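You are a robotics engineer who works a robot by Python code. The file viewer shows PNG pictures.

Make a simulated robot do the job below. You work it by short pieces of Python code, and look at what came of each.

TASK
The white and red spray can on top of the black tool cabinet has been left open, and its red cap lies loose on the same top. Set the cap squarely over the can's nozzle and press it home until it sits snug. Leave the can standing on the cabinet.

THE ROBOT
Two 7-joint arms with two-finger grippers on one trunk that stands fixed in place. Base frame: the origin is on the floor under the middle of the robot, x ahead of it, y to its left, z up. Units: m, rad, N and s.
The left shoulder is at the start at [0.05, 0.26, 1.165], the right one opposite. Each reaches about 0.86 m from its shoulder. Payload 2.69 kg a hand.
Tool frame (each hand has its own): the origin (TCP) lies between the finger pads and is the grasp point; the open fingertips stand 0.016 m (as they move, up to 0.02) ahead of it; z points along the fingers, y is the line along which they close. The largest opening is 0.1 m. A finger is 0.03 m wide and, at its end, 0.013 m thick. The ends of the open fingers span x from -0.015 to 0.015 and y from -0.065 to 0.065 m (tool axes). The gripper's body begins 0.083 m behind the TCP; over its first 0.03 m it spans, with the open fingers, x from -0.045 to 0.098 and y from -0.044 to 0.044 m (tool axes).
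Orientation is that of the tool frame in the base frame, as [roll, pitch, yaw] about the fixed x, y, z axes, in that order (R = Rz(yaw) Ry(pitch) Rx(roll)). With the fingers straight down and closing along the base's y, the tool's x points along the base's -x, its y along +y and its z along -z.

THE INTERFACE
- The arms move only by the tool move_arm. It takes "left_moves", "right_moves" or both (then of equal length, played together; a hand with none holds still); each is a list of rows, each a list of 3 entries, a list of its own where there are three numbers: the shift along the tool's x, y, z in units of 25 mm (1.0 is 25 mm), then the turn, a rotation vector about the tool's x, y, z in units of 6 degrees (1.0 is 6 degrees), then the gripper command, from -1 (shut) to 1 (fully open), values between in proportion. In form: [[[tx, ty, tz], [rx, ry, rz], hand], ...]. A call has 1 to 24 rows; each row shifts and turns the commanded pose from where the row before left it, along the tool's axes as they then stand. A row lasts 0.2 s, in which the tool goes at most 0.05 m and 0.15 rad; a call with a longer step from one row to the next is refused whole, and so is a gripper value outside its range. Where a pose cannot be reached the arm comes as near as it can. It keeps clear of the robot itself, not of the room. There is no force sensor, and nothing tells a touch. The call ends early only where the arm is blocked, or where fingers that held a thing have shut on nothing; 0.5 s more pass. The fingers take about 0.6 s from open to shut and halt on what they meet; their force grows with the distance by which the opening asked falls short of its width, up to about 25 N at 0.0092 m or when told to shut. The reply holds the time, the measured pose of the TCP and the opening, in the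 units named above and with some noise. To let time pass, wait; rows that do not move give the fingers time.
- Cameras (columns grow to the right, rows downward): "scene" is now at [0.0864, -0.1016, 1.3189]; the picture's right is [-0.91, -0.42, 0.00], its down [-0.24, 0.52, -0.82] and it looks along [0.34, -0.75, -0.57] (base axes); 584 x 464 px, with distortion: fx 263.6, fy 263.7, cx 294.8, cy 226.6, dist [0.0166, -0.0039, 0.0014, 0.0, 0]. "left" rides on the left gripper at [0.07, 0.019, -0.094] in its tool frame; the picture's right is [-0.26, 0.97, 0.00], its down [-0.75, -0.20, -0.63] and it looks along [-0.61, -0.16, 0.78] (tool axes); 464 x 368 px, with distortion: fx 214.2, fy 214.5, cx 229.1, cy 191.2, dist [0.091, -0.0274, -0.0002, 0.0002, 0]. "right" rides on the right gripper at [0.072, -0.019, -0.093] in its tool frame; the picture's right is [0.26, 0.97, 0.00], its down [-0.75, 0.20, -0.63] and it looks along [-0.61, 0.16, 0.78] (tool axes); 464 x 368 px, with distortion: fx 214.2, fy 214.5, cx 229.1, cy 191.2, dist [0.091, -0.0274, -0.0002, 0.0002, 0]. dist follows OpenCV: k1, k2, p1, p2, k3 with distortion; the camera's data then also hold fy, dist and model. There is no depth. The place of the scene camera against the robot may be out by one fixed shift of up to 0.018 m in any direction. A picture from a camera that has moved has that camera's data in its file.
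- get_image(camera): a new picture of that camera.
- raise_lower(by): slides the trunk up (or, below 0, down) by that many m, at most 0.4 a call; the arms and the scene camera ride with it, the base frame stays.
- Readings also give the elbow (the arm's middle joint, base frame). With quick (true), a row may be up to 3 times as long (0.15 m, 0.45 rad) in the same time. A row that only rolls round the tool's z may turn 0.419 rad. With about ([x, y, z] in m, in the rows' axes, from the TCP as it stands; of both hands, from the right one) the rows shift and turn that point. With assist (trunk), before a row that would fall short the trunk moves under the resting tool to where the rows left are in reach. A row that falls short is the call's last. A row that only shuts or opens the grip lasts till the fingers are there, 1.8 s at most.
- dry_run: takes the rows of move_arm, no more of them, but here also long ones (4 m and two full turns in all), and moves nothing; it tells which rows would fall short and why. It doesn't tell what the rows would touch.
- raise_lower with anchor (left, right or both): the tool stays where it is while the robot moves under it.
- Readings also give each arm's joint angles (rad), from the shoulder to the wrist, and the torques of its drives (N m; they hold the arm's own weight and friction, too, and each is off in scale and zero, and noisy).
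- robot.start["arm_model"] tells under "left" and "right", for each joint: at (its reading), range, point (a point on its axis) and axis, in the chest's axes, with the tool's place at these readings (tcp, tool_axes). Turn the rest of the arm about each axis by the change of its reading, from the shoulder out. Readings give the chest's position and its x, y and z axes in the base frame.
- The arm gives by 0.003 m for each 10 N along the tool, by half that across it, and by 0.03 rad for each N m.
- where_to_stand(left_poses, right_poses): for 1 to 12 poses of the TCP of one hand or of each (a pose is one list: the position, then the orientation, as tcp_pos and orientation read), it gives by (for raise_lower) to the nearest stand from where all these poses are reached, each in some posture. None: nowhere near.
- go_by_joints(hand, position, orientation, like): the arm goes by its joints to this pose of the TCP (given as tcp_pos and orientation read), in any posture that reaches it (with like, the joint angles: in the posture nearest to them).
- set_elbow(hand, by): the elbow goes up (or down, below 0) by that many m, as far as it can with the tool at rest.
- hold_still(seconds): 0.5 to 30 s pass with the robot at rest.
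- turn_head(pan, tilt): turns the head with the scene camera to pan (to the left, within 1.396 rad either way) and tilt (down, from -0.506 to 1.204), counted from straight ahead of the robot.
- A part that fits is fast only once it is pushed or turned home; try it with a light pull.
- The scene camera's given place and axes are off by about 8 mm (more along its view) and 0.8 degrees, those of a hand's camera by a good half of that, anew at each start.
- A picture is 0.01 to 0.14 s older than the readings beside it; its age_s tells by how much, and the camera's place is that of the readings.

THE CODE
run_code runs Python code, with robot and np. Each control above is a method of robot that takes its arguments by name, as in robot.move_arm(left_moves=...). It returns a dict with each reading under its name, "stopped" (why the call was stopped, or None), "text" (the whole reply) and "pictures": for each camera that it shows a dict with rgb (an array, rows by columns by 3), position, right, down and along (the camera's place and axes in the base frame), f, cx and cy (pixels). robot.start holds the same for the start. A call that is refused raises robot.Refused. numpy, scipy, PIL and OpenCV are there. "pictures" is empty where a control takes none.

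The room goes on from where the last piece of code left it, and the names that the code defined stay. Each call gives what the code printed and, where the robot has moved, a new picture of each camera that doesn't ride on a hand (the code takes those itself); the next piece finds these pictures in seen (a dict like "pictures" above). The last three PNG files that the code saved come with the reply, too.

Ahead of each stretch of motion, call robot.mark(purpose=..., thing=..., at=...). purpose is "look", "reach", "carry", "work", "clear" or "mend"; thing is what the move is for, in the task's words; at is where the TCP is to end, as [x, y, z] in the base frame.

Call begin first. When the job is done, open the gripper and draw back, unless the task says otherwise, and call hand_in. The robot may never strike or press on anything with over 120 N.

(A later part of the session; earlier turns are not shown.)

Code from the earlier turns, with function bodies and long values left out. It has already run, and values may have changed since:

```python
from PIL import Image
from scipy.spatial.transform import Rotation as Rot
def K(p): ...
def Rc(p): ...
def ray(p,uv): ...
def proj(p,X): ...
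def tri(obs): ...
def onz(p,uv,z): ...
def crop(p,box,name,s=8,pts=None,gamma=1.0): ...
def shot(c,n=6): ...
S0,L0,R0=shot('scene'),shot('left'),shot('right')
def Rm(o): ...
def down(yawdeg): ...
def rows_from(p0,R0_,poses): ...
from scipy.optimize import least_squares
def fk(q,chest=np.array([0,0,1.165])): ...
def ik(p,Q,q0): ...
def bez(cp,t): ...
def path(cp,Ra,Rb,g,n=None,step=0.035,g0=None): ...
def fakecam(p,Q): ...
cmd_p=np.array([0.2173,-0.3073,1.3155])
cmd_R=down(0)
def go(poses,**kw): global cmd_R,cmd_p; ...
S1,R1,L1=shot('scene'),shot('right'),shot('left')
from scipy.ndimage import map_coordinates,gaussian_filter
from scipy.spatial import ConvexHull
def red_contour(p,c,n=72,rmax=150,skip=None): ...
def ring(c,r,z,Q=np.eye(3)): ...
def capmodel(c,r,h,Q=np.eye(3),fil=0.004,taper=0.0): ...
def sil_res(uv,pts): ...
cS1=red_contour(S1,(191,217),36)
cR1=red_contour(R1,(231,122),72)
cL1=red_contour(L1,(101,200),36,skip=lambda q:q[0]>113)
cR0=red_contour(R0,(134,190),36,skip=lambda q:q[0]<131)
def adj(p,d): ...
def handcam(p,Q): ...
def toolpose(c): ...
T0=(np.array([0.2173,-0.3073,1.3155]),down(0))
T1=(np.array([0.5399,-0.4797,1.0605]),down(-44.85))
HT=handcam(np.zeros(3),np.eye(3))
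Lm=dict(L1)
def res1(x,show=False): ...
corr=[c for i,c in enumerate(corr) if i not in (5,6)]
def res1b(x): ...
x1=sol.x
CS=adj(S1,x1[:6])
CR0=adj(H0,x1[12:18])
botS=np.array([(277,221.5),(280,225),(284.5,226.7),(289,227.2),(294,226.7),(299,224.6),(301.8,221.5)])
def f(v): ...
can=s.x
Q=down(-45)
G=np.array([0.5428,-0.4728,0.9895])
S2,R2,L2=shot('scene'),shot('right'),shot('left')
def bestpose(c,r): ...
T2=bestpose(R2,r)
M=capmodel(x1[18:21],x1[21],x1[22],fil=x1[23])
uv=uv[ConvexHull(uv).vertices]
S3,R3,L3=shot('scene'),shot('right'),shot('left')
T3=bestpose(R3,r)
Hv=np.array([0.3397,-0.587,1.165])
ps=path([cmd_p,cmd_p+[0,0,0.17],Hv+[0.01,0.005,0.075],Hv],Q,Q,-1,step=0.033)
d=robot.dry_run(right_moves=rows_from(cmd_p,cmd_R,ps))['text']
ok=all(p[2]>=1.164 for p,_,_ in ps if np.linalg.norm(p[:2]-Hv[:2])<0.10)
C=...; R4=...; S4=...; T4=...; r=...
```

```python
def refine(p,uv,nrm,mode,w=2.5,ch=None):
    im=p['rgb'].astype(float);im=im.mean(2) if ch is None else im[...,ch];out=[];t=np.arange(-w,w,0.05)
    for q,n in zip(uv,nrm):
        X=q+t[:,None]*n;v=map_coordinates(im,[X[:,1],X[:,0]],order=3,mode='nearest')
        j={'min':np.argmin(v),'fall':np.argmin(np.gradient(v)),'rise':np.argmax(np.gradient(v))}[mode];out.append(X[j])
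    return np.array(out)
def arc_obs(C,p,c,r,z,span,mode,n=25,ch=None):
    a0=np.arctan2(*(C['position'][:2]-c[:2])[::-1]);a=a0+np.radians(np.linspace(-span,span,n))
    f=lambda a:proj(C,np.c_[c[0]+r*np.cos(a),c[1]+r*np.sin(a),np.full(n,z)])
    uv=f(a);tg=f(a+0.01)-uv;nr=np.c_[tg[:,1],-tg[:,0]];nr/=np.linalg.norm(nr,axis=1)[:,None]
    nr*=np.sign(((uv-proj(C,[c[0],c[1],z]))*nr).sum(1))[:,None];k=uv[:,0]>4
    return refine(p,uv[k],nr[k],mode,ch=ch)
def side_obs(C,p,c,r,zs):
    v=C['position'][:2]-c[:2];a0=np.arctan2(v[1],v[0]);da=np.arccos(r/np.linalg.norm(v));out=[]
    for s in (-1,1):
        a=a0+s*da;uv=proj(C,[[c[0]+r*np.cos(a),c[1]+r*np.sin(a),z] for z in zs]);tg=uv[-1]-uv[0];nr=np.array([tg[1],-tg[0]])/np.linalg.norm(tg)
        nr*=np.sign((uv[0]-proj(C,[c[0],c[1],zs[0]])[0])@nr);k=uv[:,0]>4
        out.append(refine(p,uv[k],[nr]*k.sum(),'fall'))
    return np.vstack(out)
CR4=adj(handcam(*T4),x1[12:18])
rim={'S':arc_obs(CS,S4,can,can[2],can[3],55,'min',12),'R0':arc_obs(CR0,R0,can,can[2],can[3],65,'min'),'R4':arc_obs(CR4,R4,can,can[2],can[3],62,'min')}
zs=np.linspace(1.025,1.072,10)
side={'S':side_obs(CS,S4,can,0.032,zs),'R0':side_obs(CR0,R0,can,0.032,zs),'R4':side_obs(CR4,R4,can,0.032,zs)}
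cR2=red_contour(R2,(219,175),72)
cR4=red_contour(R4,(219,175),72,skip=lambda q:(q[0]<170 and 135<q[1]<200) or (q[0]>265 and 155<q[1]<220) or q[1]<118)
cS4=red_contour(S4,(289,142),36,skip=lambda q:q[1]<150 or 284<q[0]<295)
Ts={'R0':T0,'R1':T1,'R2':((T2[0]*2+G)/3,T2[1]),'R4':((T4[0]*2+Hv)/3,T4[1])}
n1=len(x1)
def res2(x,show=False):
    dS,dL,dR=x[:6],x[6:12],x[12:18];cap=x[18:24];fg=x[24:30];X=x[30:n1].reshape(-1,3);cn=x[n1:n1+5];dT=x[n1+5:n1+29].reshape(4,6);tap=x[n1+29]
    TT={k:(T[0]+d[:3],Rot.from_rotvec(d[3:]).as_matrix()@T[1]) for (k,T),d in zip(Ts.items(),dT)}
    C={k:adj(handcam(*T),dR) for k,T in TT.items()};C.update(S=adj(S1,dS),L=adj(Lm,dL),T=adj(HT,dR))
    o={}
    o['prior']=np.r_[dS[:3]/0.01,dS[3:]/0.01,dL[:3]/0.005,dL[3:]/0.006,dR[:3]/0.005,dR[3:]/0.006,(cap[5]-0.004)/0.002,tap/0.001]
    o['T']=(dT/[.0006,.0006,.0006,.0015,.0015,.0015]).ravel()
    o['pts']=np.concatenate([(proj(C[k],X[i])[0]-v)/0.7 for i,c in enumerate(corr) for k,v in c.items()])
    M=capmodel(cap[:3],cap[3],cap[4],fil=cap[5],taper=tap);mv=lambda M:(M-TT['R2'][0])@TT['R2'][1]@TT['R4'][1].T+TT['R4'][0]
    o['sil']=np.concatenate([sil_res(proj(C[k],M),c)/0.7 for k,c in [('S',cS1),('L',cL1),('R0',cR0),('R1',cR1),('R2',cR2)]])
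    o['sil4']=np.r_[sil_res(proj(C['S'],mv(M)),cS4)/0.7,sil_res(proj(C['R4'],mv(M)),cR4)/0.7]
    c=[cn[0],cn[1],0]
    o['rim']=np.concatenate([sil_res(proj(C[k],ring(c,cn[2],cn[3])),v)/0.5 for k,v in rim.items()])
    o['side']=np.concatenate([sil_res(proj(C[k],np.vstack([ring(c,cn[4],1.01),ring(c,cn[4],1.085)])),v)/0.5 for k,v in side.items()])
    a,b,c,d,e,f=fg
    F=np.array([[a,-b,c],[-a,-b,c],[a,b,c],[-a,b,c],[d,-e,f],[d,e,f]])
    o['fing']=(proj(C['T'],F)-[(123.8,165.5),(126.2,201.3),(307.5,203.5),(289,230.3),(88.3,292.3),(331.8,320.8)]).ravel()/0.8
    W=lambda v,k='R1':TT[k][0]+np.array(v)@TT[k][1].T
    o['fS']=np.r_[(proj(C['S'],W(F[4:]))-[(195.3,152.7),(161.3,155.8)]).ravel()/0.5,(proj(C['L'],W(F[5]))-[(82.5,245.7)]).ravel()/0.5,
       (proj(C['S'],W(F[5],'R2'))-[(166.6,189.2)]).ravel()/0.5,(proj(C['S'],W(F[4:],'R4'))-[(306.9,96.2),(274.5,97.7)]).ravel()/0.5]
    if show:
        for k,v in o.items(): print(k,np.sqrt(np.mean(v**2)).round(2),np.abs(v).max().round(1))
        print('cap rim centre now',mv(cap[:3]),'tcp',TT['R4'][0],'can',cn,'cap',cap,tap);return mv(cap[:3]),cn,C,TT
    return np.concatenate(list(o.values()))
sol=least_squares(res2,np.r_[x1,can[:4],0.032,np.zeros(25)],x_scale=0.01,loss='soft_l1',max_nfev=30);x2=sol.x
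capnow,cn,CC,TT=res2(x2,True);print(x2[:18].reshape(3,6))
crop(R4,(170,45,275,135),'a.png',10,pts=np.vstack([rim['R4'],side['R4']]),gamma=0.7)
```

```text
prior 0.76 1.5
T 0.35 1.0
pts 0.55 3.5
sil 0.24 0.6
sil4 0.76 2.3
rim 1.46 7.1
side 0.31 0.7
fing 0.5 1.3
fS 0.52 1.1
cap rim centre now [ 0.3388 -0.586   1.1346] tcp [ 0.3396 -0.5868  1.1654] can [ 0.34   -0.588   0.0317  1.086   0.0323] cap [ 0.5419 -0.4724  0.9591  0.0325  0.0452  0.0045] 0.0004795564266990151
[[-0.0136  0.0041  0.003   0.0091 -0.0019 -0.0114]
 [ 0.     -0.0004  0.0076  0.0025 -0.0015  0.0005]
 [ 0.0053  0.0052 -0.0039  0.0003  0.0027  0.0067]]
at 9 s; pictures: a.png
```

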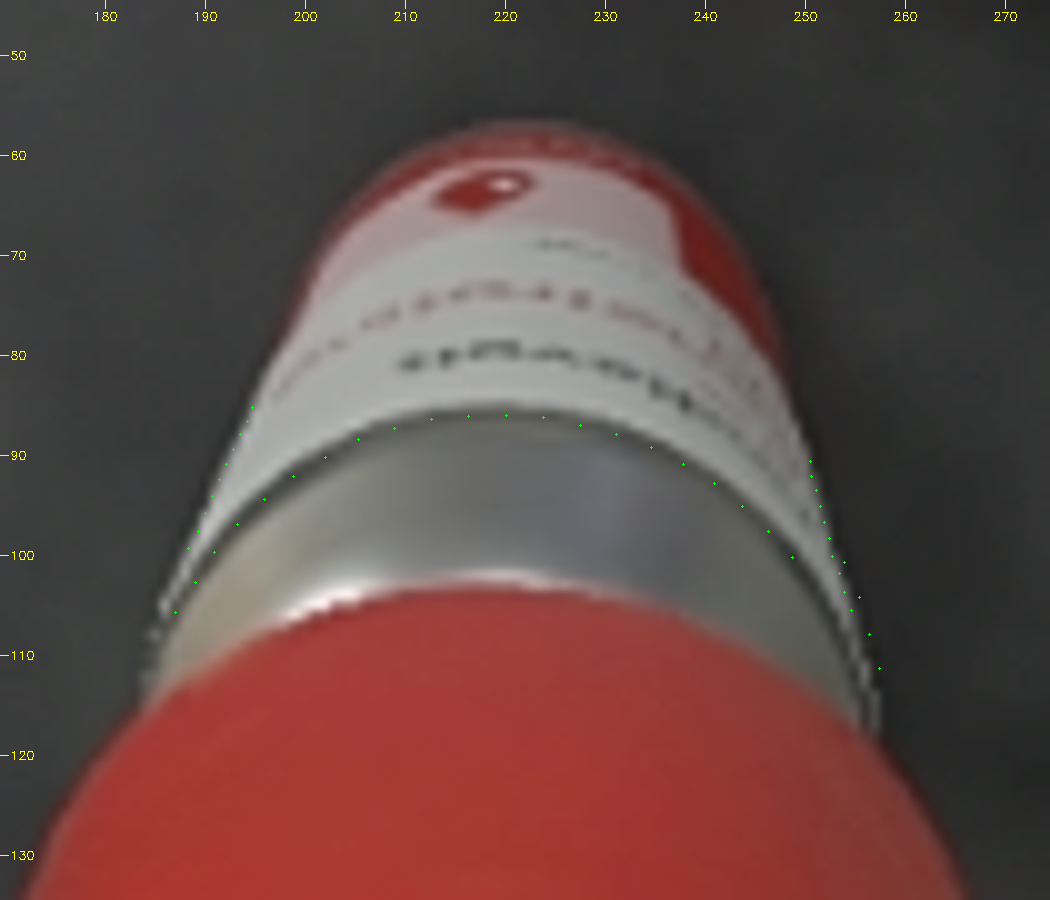

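```python
rim={'S':arc_obs(CC['S'],S4,cn,cn[4],cn[3]-0.002,50,'rise',12),'R0':arc_obs(CC['R0'],R0,cn,cn[4],cn[3]-0.002,60,'rise'),'R4':arc_obs(CC['R4'],R4,cn,cn[4],cn[3]-0.002,50,'rise')}
cS4=cS4[(cS4[:,0]>275)&(cS4[:,0]<304)]
def res2b(x): return np.r_[res2(x),(x[n1+2]-x[n1+4])/0.0001]
sol=least_squares(res2b,x2,x_scale=0.01,loss='soft_l1',max_nfev=30);x2=sol.x
capnow,cn,CC,TT=res2(x2,True);print(x2[:18].reshape(3,6))
print('offset',cn[:2]-capnow[:2])
c=[cn[0],cn[1],0]
M=capmodel(capnow,x2[21],x2[22],fil=x2[23],taper=x2[-1]);uv=proj(CC['S'],M)
crop(S4,(265,115,315,190),'a.png',14,pts=np.vstack([uv[ConvexHull(uv).vertices],rim['S'],side['S']]))
```

```text
prior 0.76 1.6
T 0.35 1.0
pts 0.55 3.5
sil 0.24 0.6
sil4 0.77 2.3
rim 0.25 0.7
side 0.28 0.6
fing 0.45 1.1
fS 0.49 0.9
cap rim centre now [ 0.3388 -0.5859  1.1348] tcp [ 0.3397 -0.5867  1.1654] can [ 0.3403 -0.5884  0.0323  1.0843  0.0324] cap [ 0.5419 -0.4725  0.9594  0.0325  0.0452  0.0045] 0.00046325654859855655
[[-0.014   0.0043  0.003   0.0098 -0.0015 -0.0111]
 [-0.0001 -0.0004  0.0079  0.0022 -0.0017  0.0005]
 [ 0.0054  0.0052 -0.0041 -0.0005  0.0018  0.0061]]
offset [ 0.0015 -0.0025]
at 9 s; pictures: a.png
```

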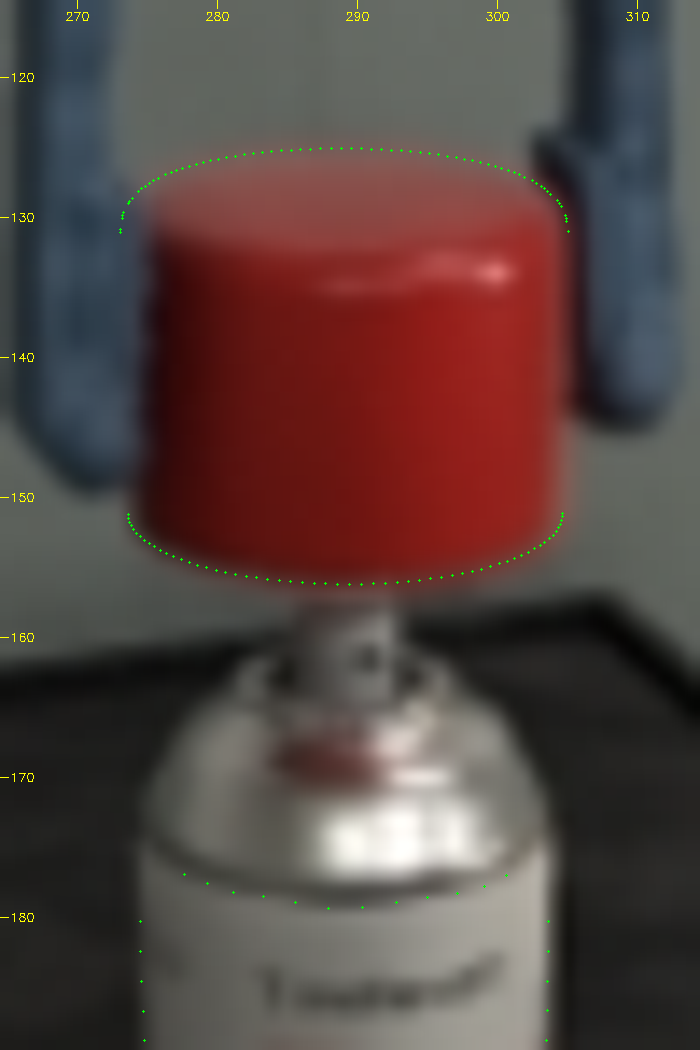

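```python
A=Hv+[0.0014,-0.0024,0];A[2]=1.131
robot.mark(purpose='carry',thing='red cap',at=[float(A[0]),float(A[1]),1.117])
r=go([(np.r_[A[:2],1.153],Q,-1),(np.r_[A[:2],1.139],Q,-1),(A,Q,-1)])
S5,R5=shot('scene'),shot('right')
T5=bestpose(R5,r);print(T5[0],Rot.from_matrix(T5[1]).as_euler('xyz'))
capT=(x2[18:21]-TT['R2'][0])@TT['R2'][1];print('cap rim in tool',capT)
def measure(Rp,T,span=50):
    C=adj(handcam(*T),x2[12:18])
    rm=arc_obs(C,Rp,cn,cn[4],cn[3],span,'rise');sdp=side_obs(C,Rp,cn,cn[4],np.linspace(1.025,1.065,10))
    def f(v):
        c=[v[0],v[1],0]
        return np.r_[sil_res(proj(C,ring(c,cn[2],v[2])),rm),sil_res(proj(C,np.vstack([ring(c,cn[4],1.01),ring(c,cn[4],1.085)])),sdp),(v[2]-cn[3])/0.001]
    s=least_squares(f,[cn[0],cn[1],cn[3]],loss='soft_l1',f_scale=0.3,x_scale=0.01)
    cp=T[0]+T[1]@capT;print('can',s.x,'cap rim',cp,'diff',s.x-cp,'rms',np.sqrt(np.mean(s.fun**2)))
    return np.vstack([rm,sdp])
pts=measure(R5,T5)
crop(R5,(130,40,310,245),'a.png',5,pts=np.vstack([cR2,pts]),gamma=0.8)
crop(S5,(255,125,325,235),'b.png',10)
```

```text
stopped None cmd [ 0.3411 -0.5894  1.131 ]
time_s 9.7
right_tcp_pos [0.3414, -0.5903, 1.1313]
right_orientation [3.141, -0.001, 2.361]
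right_width 0.0677
right_joint angles [0.337, 1.99, -0.22, 1.639, -1.166, 1.679, -2.386]
right_joint torques [5.34, 20.46, 4.4, -3.95, -0.09, -0.22, -0.03]
right_elbow [0.0246, -0.5633, 1.2923]
chest position [0.0001, 0.0001, 1.1652]
[ 0.3409 -0.5904  1.1316] [3.1412 0.     2.3601]
cap rim in tool [ 0.0012 -0.0001  0.0305]
can [ 0.3393 -0.5884  1.0844] cap rim [ 0.34   -0.5896  1.1011] diff [-0.0007  0.0011 -0.0167] rms 0.13775762617162945
at 10 s; pictures: scene, a.png, b.png
```

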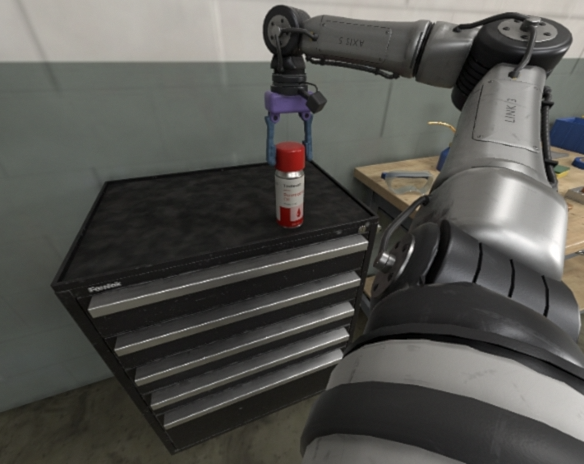

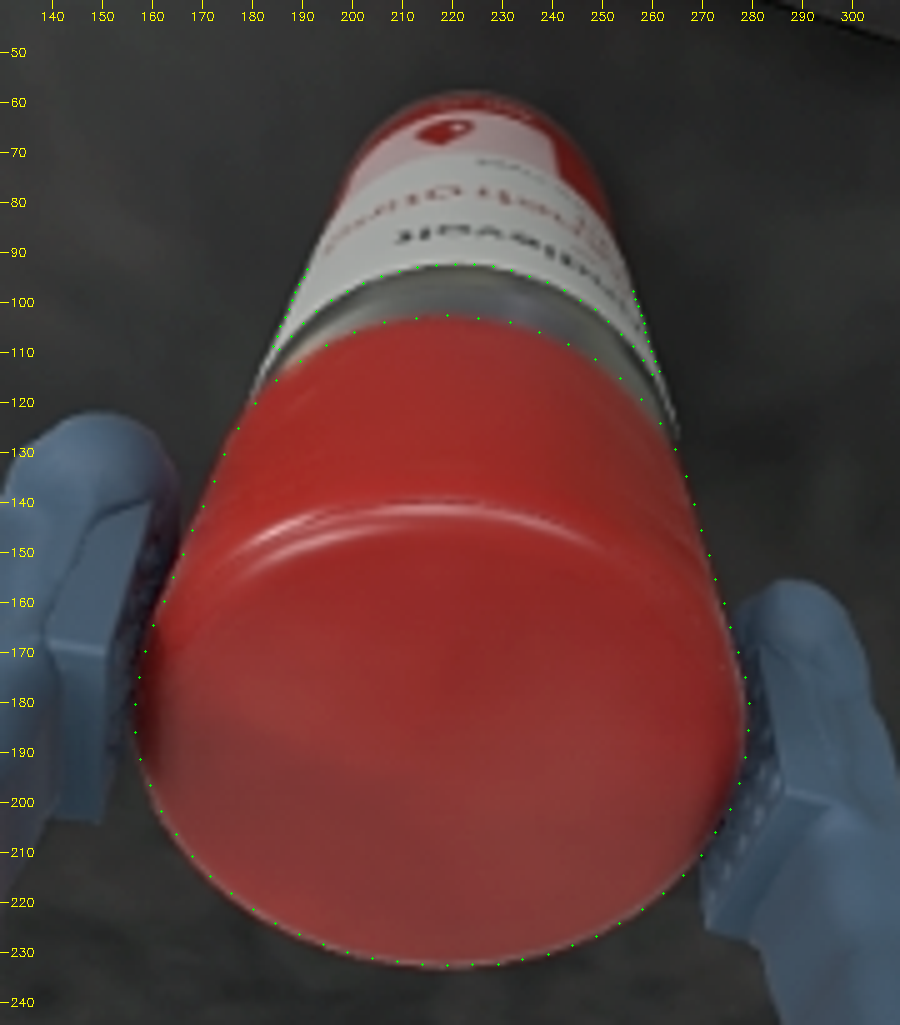

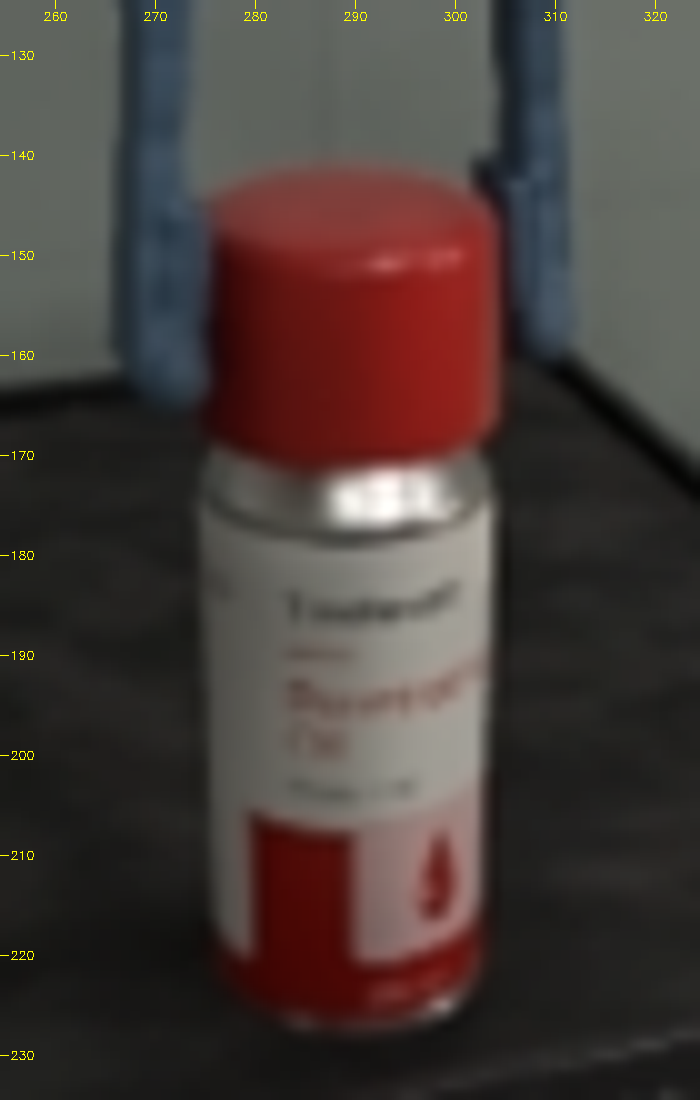

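```python
def jac(q):
    q=np.array(q);x,X,_=fk(q);J=np.zeros((6,7))
    for i in range(7):
        d=np.zeros(7);d[i]=1e-5;y,Y,_=fk(q+d);J[:3,i]=(y-x)/1e-5;J[3:,i]=Rot.from_matrix(Y@X.T).as_rotvec()/1e-5
    return J
tau0=np.array(r['right_joint torques'])
def force(r):
    J=jac(r['right_joint angles']);dt=np.array(r['right_joint torques'])-tau0
    F=np.linalg.lstsq(J[:3].T,dt,rcond=None)[0];print('force by hand',F.round(1),'resid',(dt-J[:3].T@F).round(2));return F
B=A+[-0.0005,0.0008,0]
robot.mark(purpose='work',thing='red cap',at=[float(B[0]),float(B[1]),1.112])
r=go([(np.r_[B[:2],z],Q,-1) for z in (1.125,1.120,1.116,1.1135,1.111)])
force(r)
S6,R6=shot('scene'),shot('right')
T6=bestpose(R6,r);print(T6[0],Rot.from_matrix(T6[1]).as_euler('xyz'))
pts=measure(R6,T6)
crop(R6,(130,40,310,245),'a.png',5,pts=np.vstack([cR2]),gamma=0.8)
crop(S6,(255,125,325,235),'b.png',10,pts=rim['S'])
```

```text
stopped None cmd [ 0.3406 -0.5886  1.111 ]
time_s 11.2
right_tcp_pos [0.3406, -0.5882, 1.1193]
right_orientation [3.138, 0.008, 2.36]
right_width 0.0677
right_joint angles [0.372, 1.976, -0.272, 1.665, -1.183, 1.651, -2.379]
right_joint torques [0.39, 12.8, 0.49, -0.88, -0.13, -0.12, 0.02]
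right_elbow [0.0225, -0.5654, 1.2918]
chest position [-0.0014, 0.0017, 1.1655]
force by hand [  4.8   4.1 -18.3] resid [ 0.16 -0.85  0.66 -0.06 -0.89  1.05  0.05]
[ 0.3402 -0.5876  1.1196] [3.138  0.0072 2.3588]
can [ 0.3398 -0.5875  1.0843] cap rim [ 0.3395 -0.5869  1.089 ] diff [ 0.0003 -0.0006 -0.0047] rms 0.12261350209725805
at 11 s; pictures: scene, a.png, b.png
```

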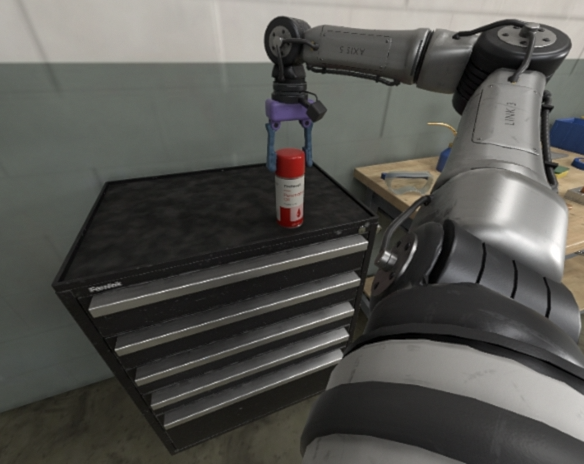

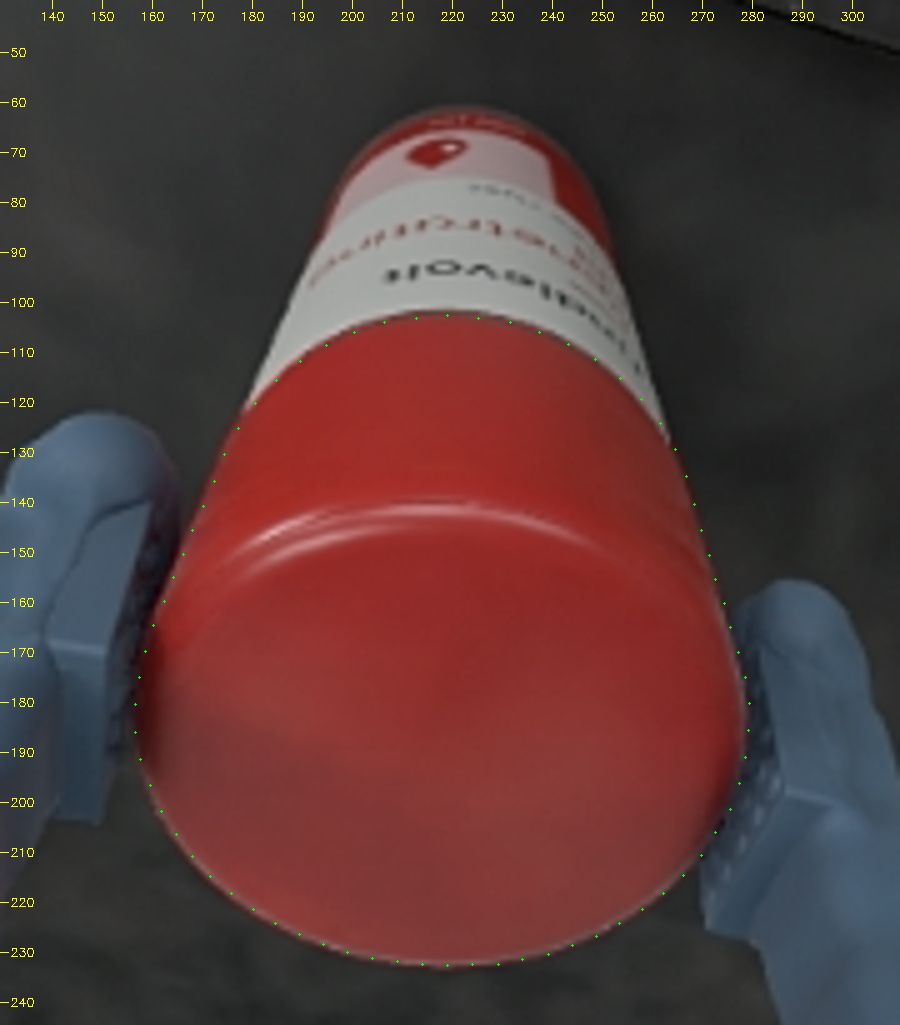

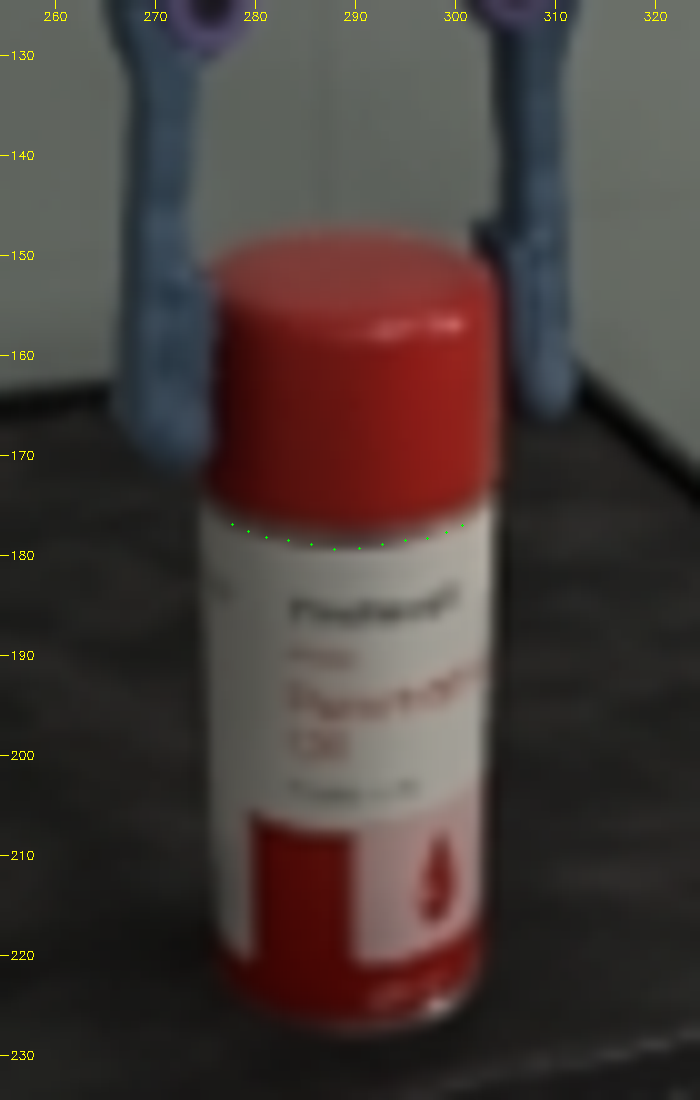

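```python
robot.mark(purpose='work',thing='red cap',at=[float(B[0]),float(B[1]),1.116])
r=go([(np.r_[B[:2],z],Q,-1) for z in (1.108,1.105,1.102)])
force(r)
S7,R7=shot('scene'),shot('right')
T7=bestpose(R7,r);print(T7[0],Rot.from_matrix(T7[1]).as_euler('xyz'))
pts=measure(R7,T7)
crop(R7,(130,40,310,245),'a.png',5,pts=np.vstack([cR2]),gamma=0.8)
crop(S7,(255,125,325,235),'b.png',10,pts=rim['S'])
```

```text
stopped None cmd [ 0.3406 -0.5886  1.102 ]
time_s 12.0
right_tcp_pos [0.3406, -0.5883, 1.1192]
right_orientation [3.138, 0.017, 2.359]
right_width 0.0677
right_joint angles [0.38, 1.974, -0.279, 1.669, -1.192, 1.642, -2.377]
right_joint torques [-5.24, 5.57, -2.19, 2.11, 0.27, 0.14, 0.08]
right_elbow [0.0218, -0.5651, 1.287]
chest position [-0.0017, 0.0035, 1.1666]
force by hand [ 10.1   9.2 -35.2] resid [-0.78 -1.42  1.98 -0.33 -1.61  2.3   0.11]
[ 0.3394 -0.5884  1.1196] [3.1379 0.0163 2.3586]
can [ 0.339  -0.5882  1.0844] cap rim [ 0.339  -0.5879  1.0891] diff [ 0.     -0.0004 -0.0047] rms 0.14831911915307158
at 12 s; pictures: scene, a.png, b.png
```

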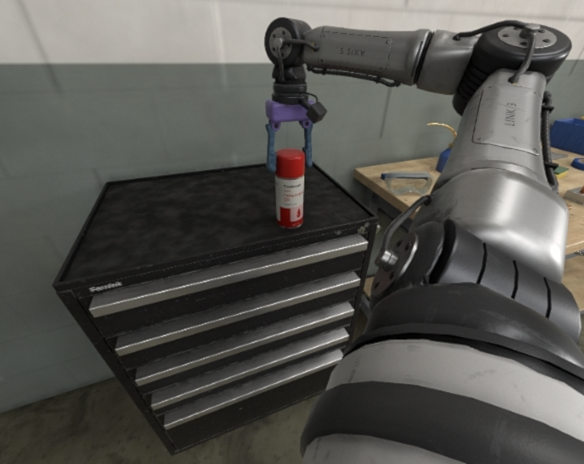

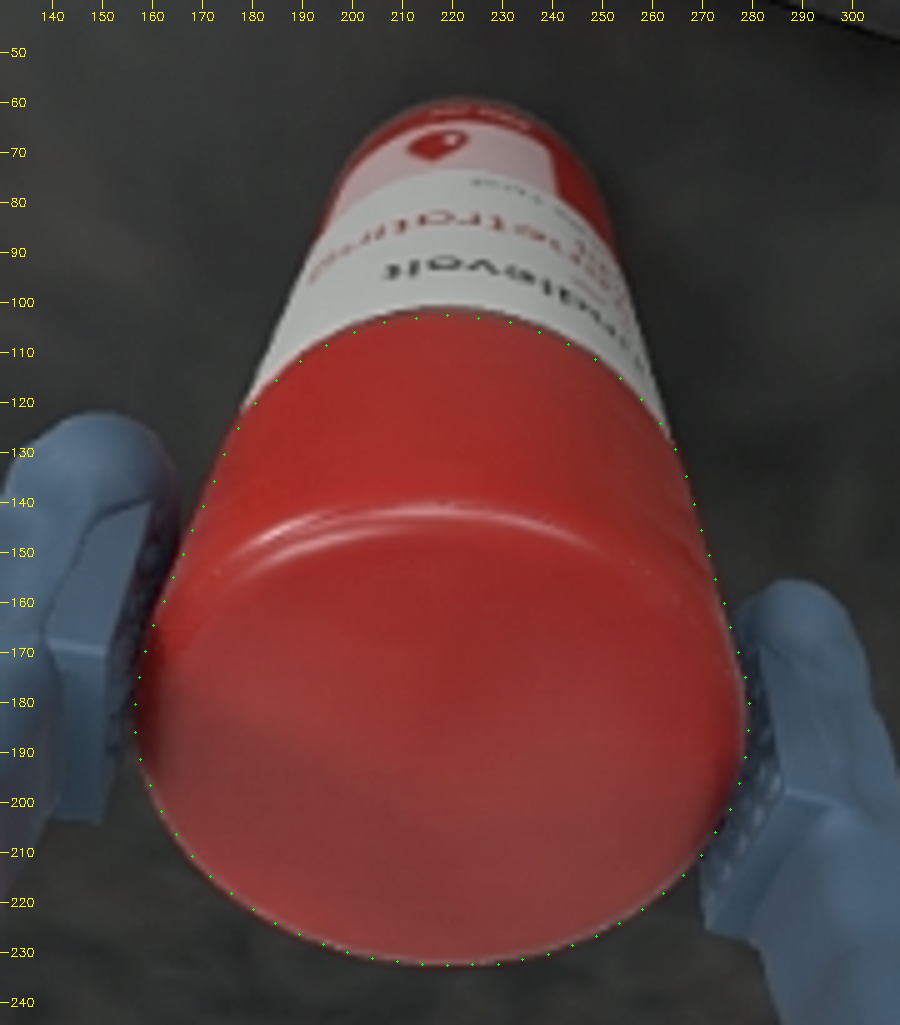

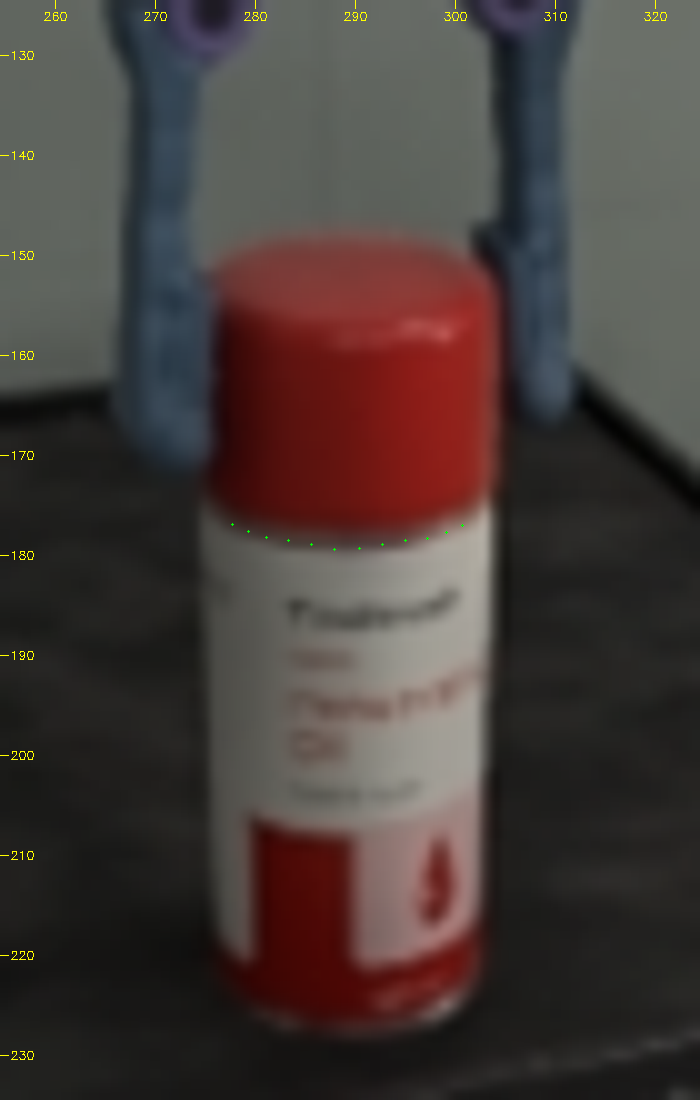

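```python
robot.mark(purpose='work',thing='red cap',at=[float(B[0]),float(B[1]),1.125])
r=go([(np.r_[B[:2],z],Q,-1) for z in (1.110,1.117,1.121,1.1235,1.1255)])
force(r)
S8,R8=shot('scene'),shot('right')
T8=bestpose(R8,r);print(T8[0],Rot.from_matrix(T8[1]).as_euler('xyz'))
crop(R8,(130,40,310,245),'a.png',5,pts=np.vstack([cR2]),gamma=0.8)
crop(S8,(255,125,325,235),'b.png',10,pts=np.vstack([rim['S'],botS]))
```

```text
stopped None cmd [ 0.3406 -0.5886  1.1255]
time_s 13.3
right_tcp_pos [0.3398, -0.5903, 1.1255]
right_orientation [-3.141, -0.001, 2.358]
right_width 0.0677
right_joint angles [0.358, 1.981, -0.246, 1.655, -1.176, 1.672, -2.381]
right_joint torques [6.41, 22.62, 5.03, -5.09, -0.06, -0.14, 0.06]
right_elbow [0.0218, -0.5664, 1.291]
chest position [0.0001, -0.0001, 1.1658]
force by hand [-2.  -2.1  4.4] resid [-0.13  0.29 -0.21 -0.11  0.46 -0.32  0.09]
[ 0.3401 -0.5903  1.1251] [-3.141  -0.0006  2.3593]
at 13 s; pictures: scene, a.png, b.png
```

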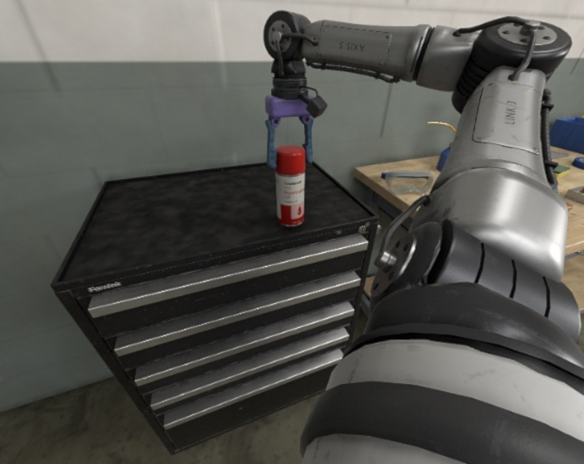

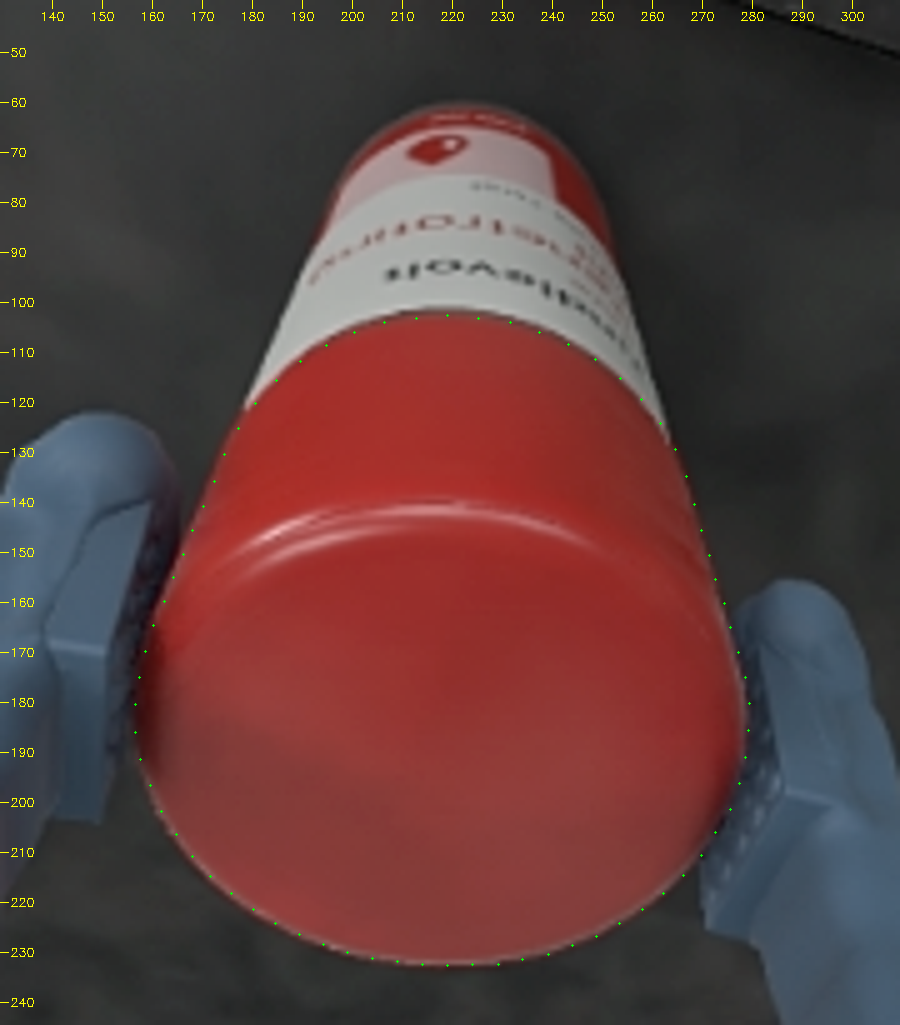

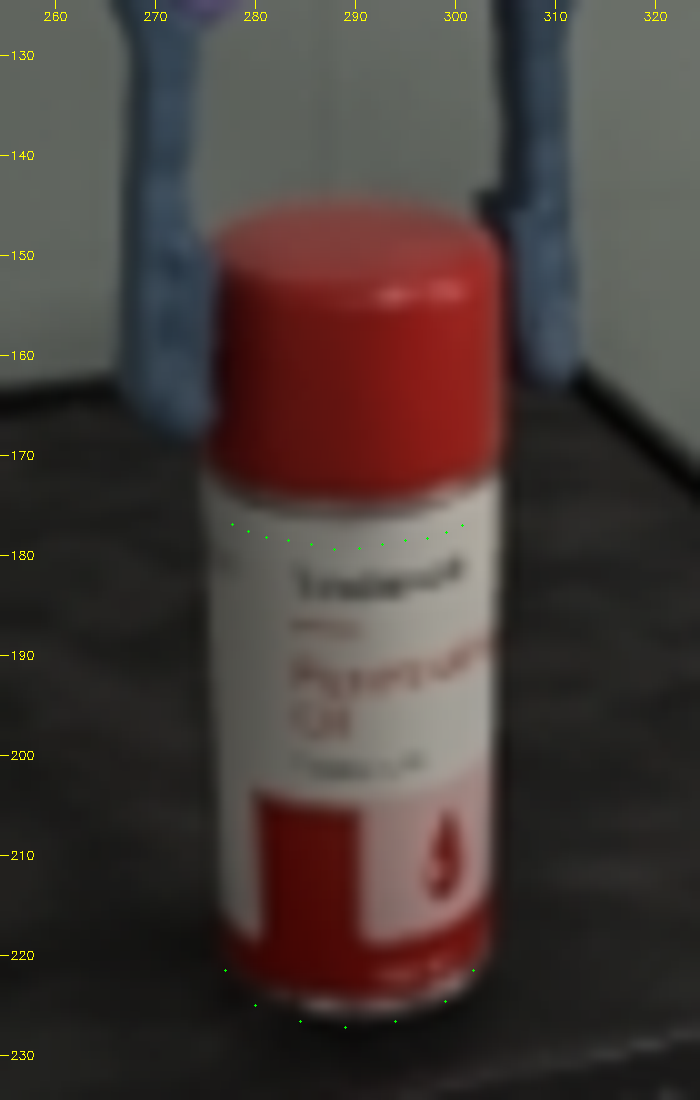

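```python
D=np.r_[B[:2],1.118];E=np.array([0.335,-0.545,1.25])
up=path([D,D+[0,0,0.09],E],Q,Q,1,n=5)
dn=[(np.r_[B[:2],z],Q,-1) for z in (1.121,1.118)]
d=robot.dry_run(right_moves=rows_from(cmd_p,cmd_R,dn+[(D,Q,1)]+up))['text'];print(d)
robot.mark(purpose='carry',thing='spray can',at=D.tolist())
r=go(dn);F=force(r)
if 'every row' in d and r['right_tcp_pos'][2]<1.1205:
    robot.mark(purpose='clear',thing='spray can',at=E.tolist())
    r=go([(D,Q,1)]+up)
S9,R9=shot('scene'),shot('right')
Image.fromarray(R9['rgb']).resize((928,736),Image.LANCZOS).save('a.png')
crop(S9,(255,125,325,235),'b.png',10,pts=np.vstack([rim['S'],botS]))
```

```text
every row is in reach
stopped None cmd [ 0.3406 -0.5886  1.118 ]
time_s 14.1
right_tcp_pos [0.3404, -0.5897, 1.1201]
right_orientation [3.141, 0.006, 2.359]
right_width 0.0677
right_joint angles [0.374, 1.976, -0.269, 1.667, -1.187, 1.655, -2.375]
right_joint torques [4.94, 18.54, 3.65, -3.2, 0.19, -0.14, -0.03]
right_elbow [0.0195, -0.5685, 1.2896]
chest position [0.0002, -0.0001, 1.1653]
force by hand [ 1.3  1.9 -3.4] resid [ 0.52 -0.45 -0.09 -0.13 -0.11  0.33 -0.  ]
stopped None cmd [ 0.335 -0.545  1.25 ]
time_s 16.1
right_tcp_pos [0.3344, -0.5443, 1.2509]
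right_orientation [-3.14, 0.004, 2.358]
right_width 0.1001
right_joint angles [0.208, 2.234, 0.01, 1.529, -0.918, 1.808, -2.386]
right_joint torques [6.71, 18.34, 3.61, -6.14, 0.03, -0.1, -0.02]
right_elbow [0.0295, -0.5224, 1.3653]
chest position [0.0005, -0.0002, 1.1638]
at 16 s; pictures: scene, a.png, b.png
```

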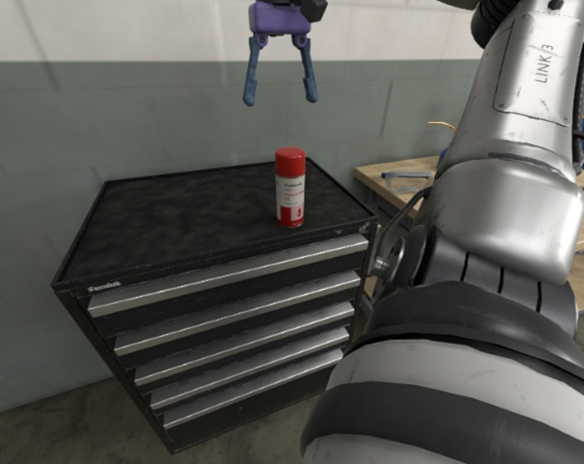

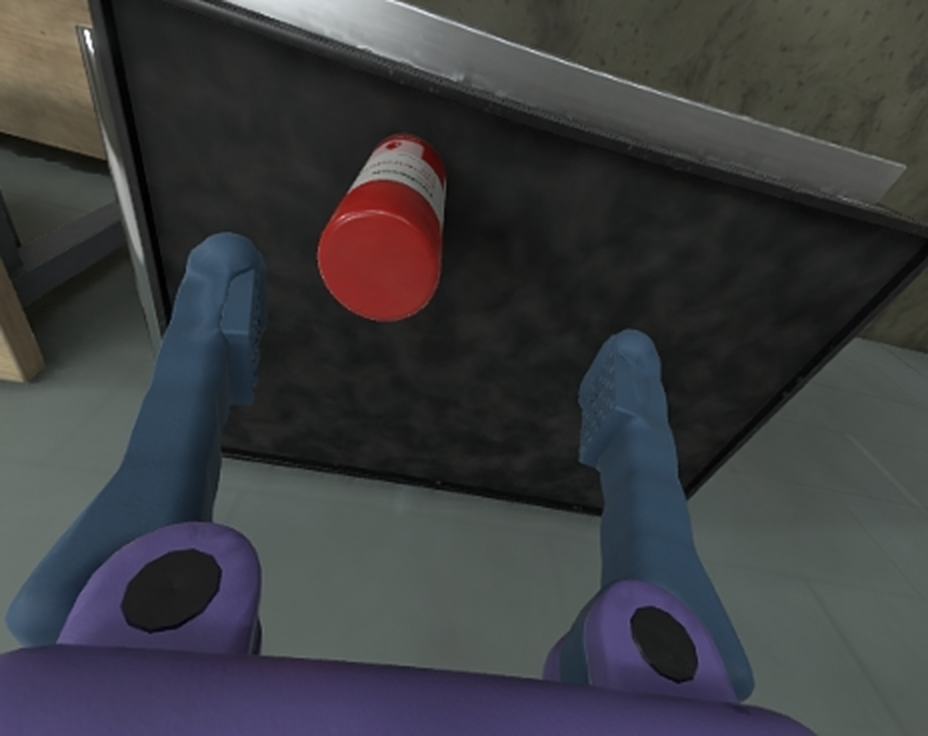

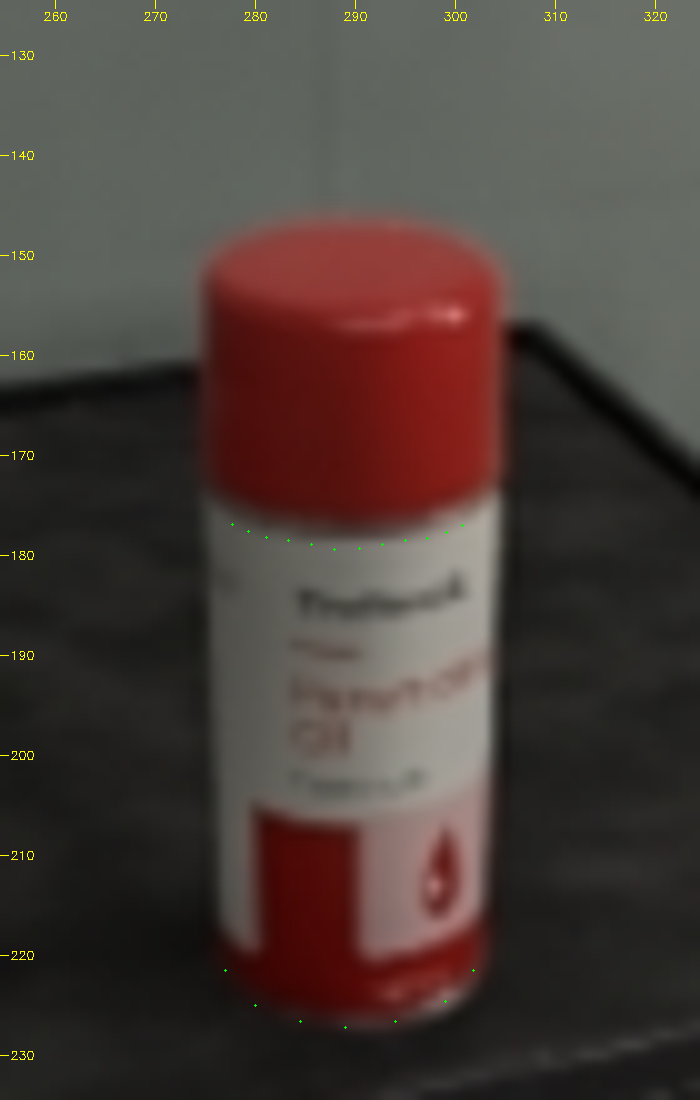

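Request:
hand_in()

```text
Handed in.
```

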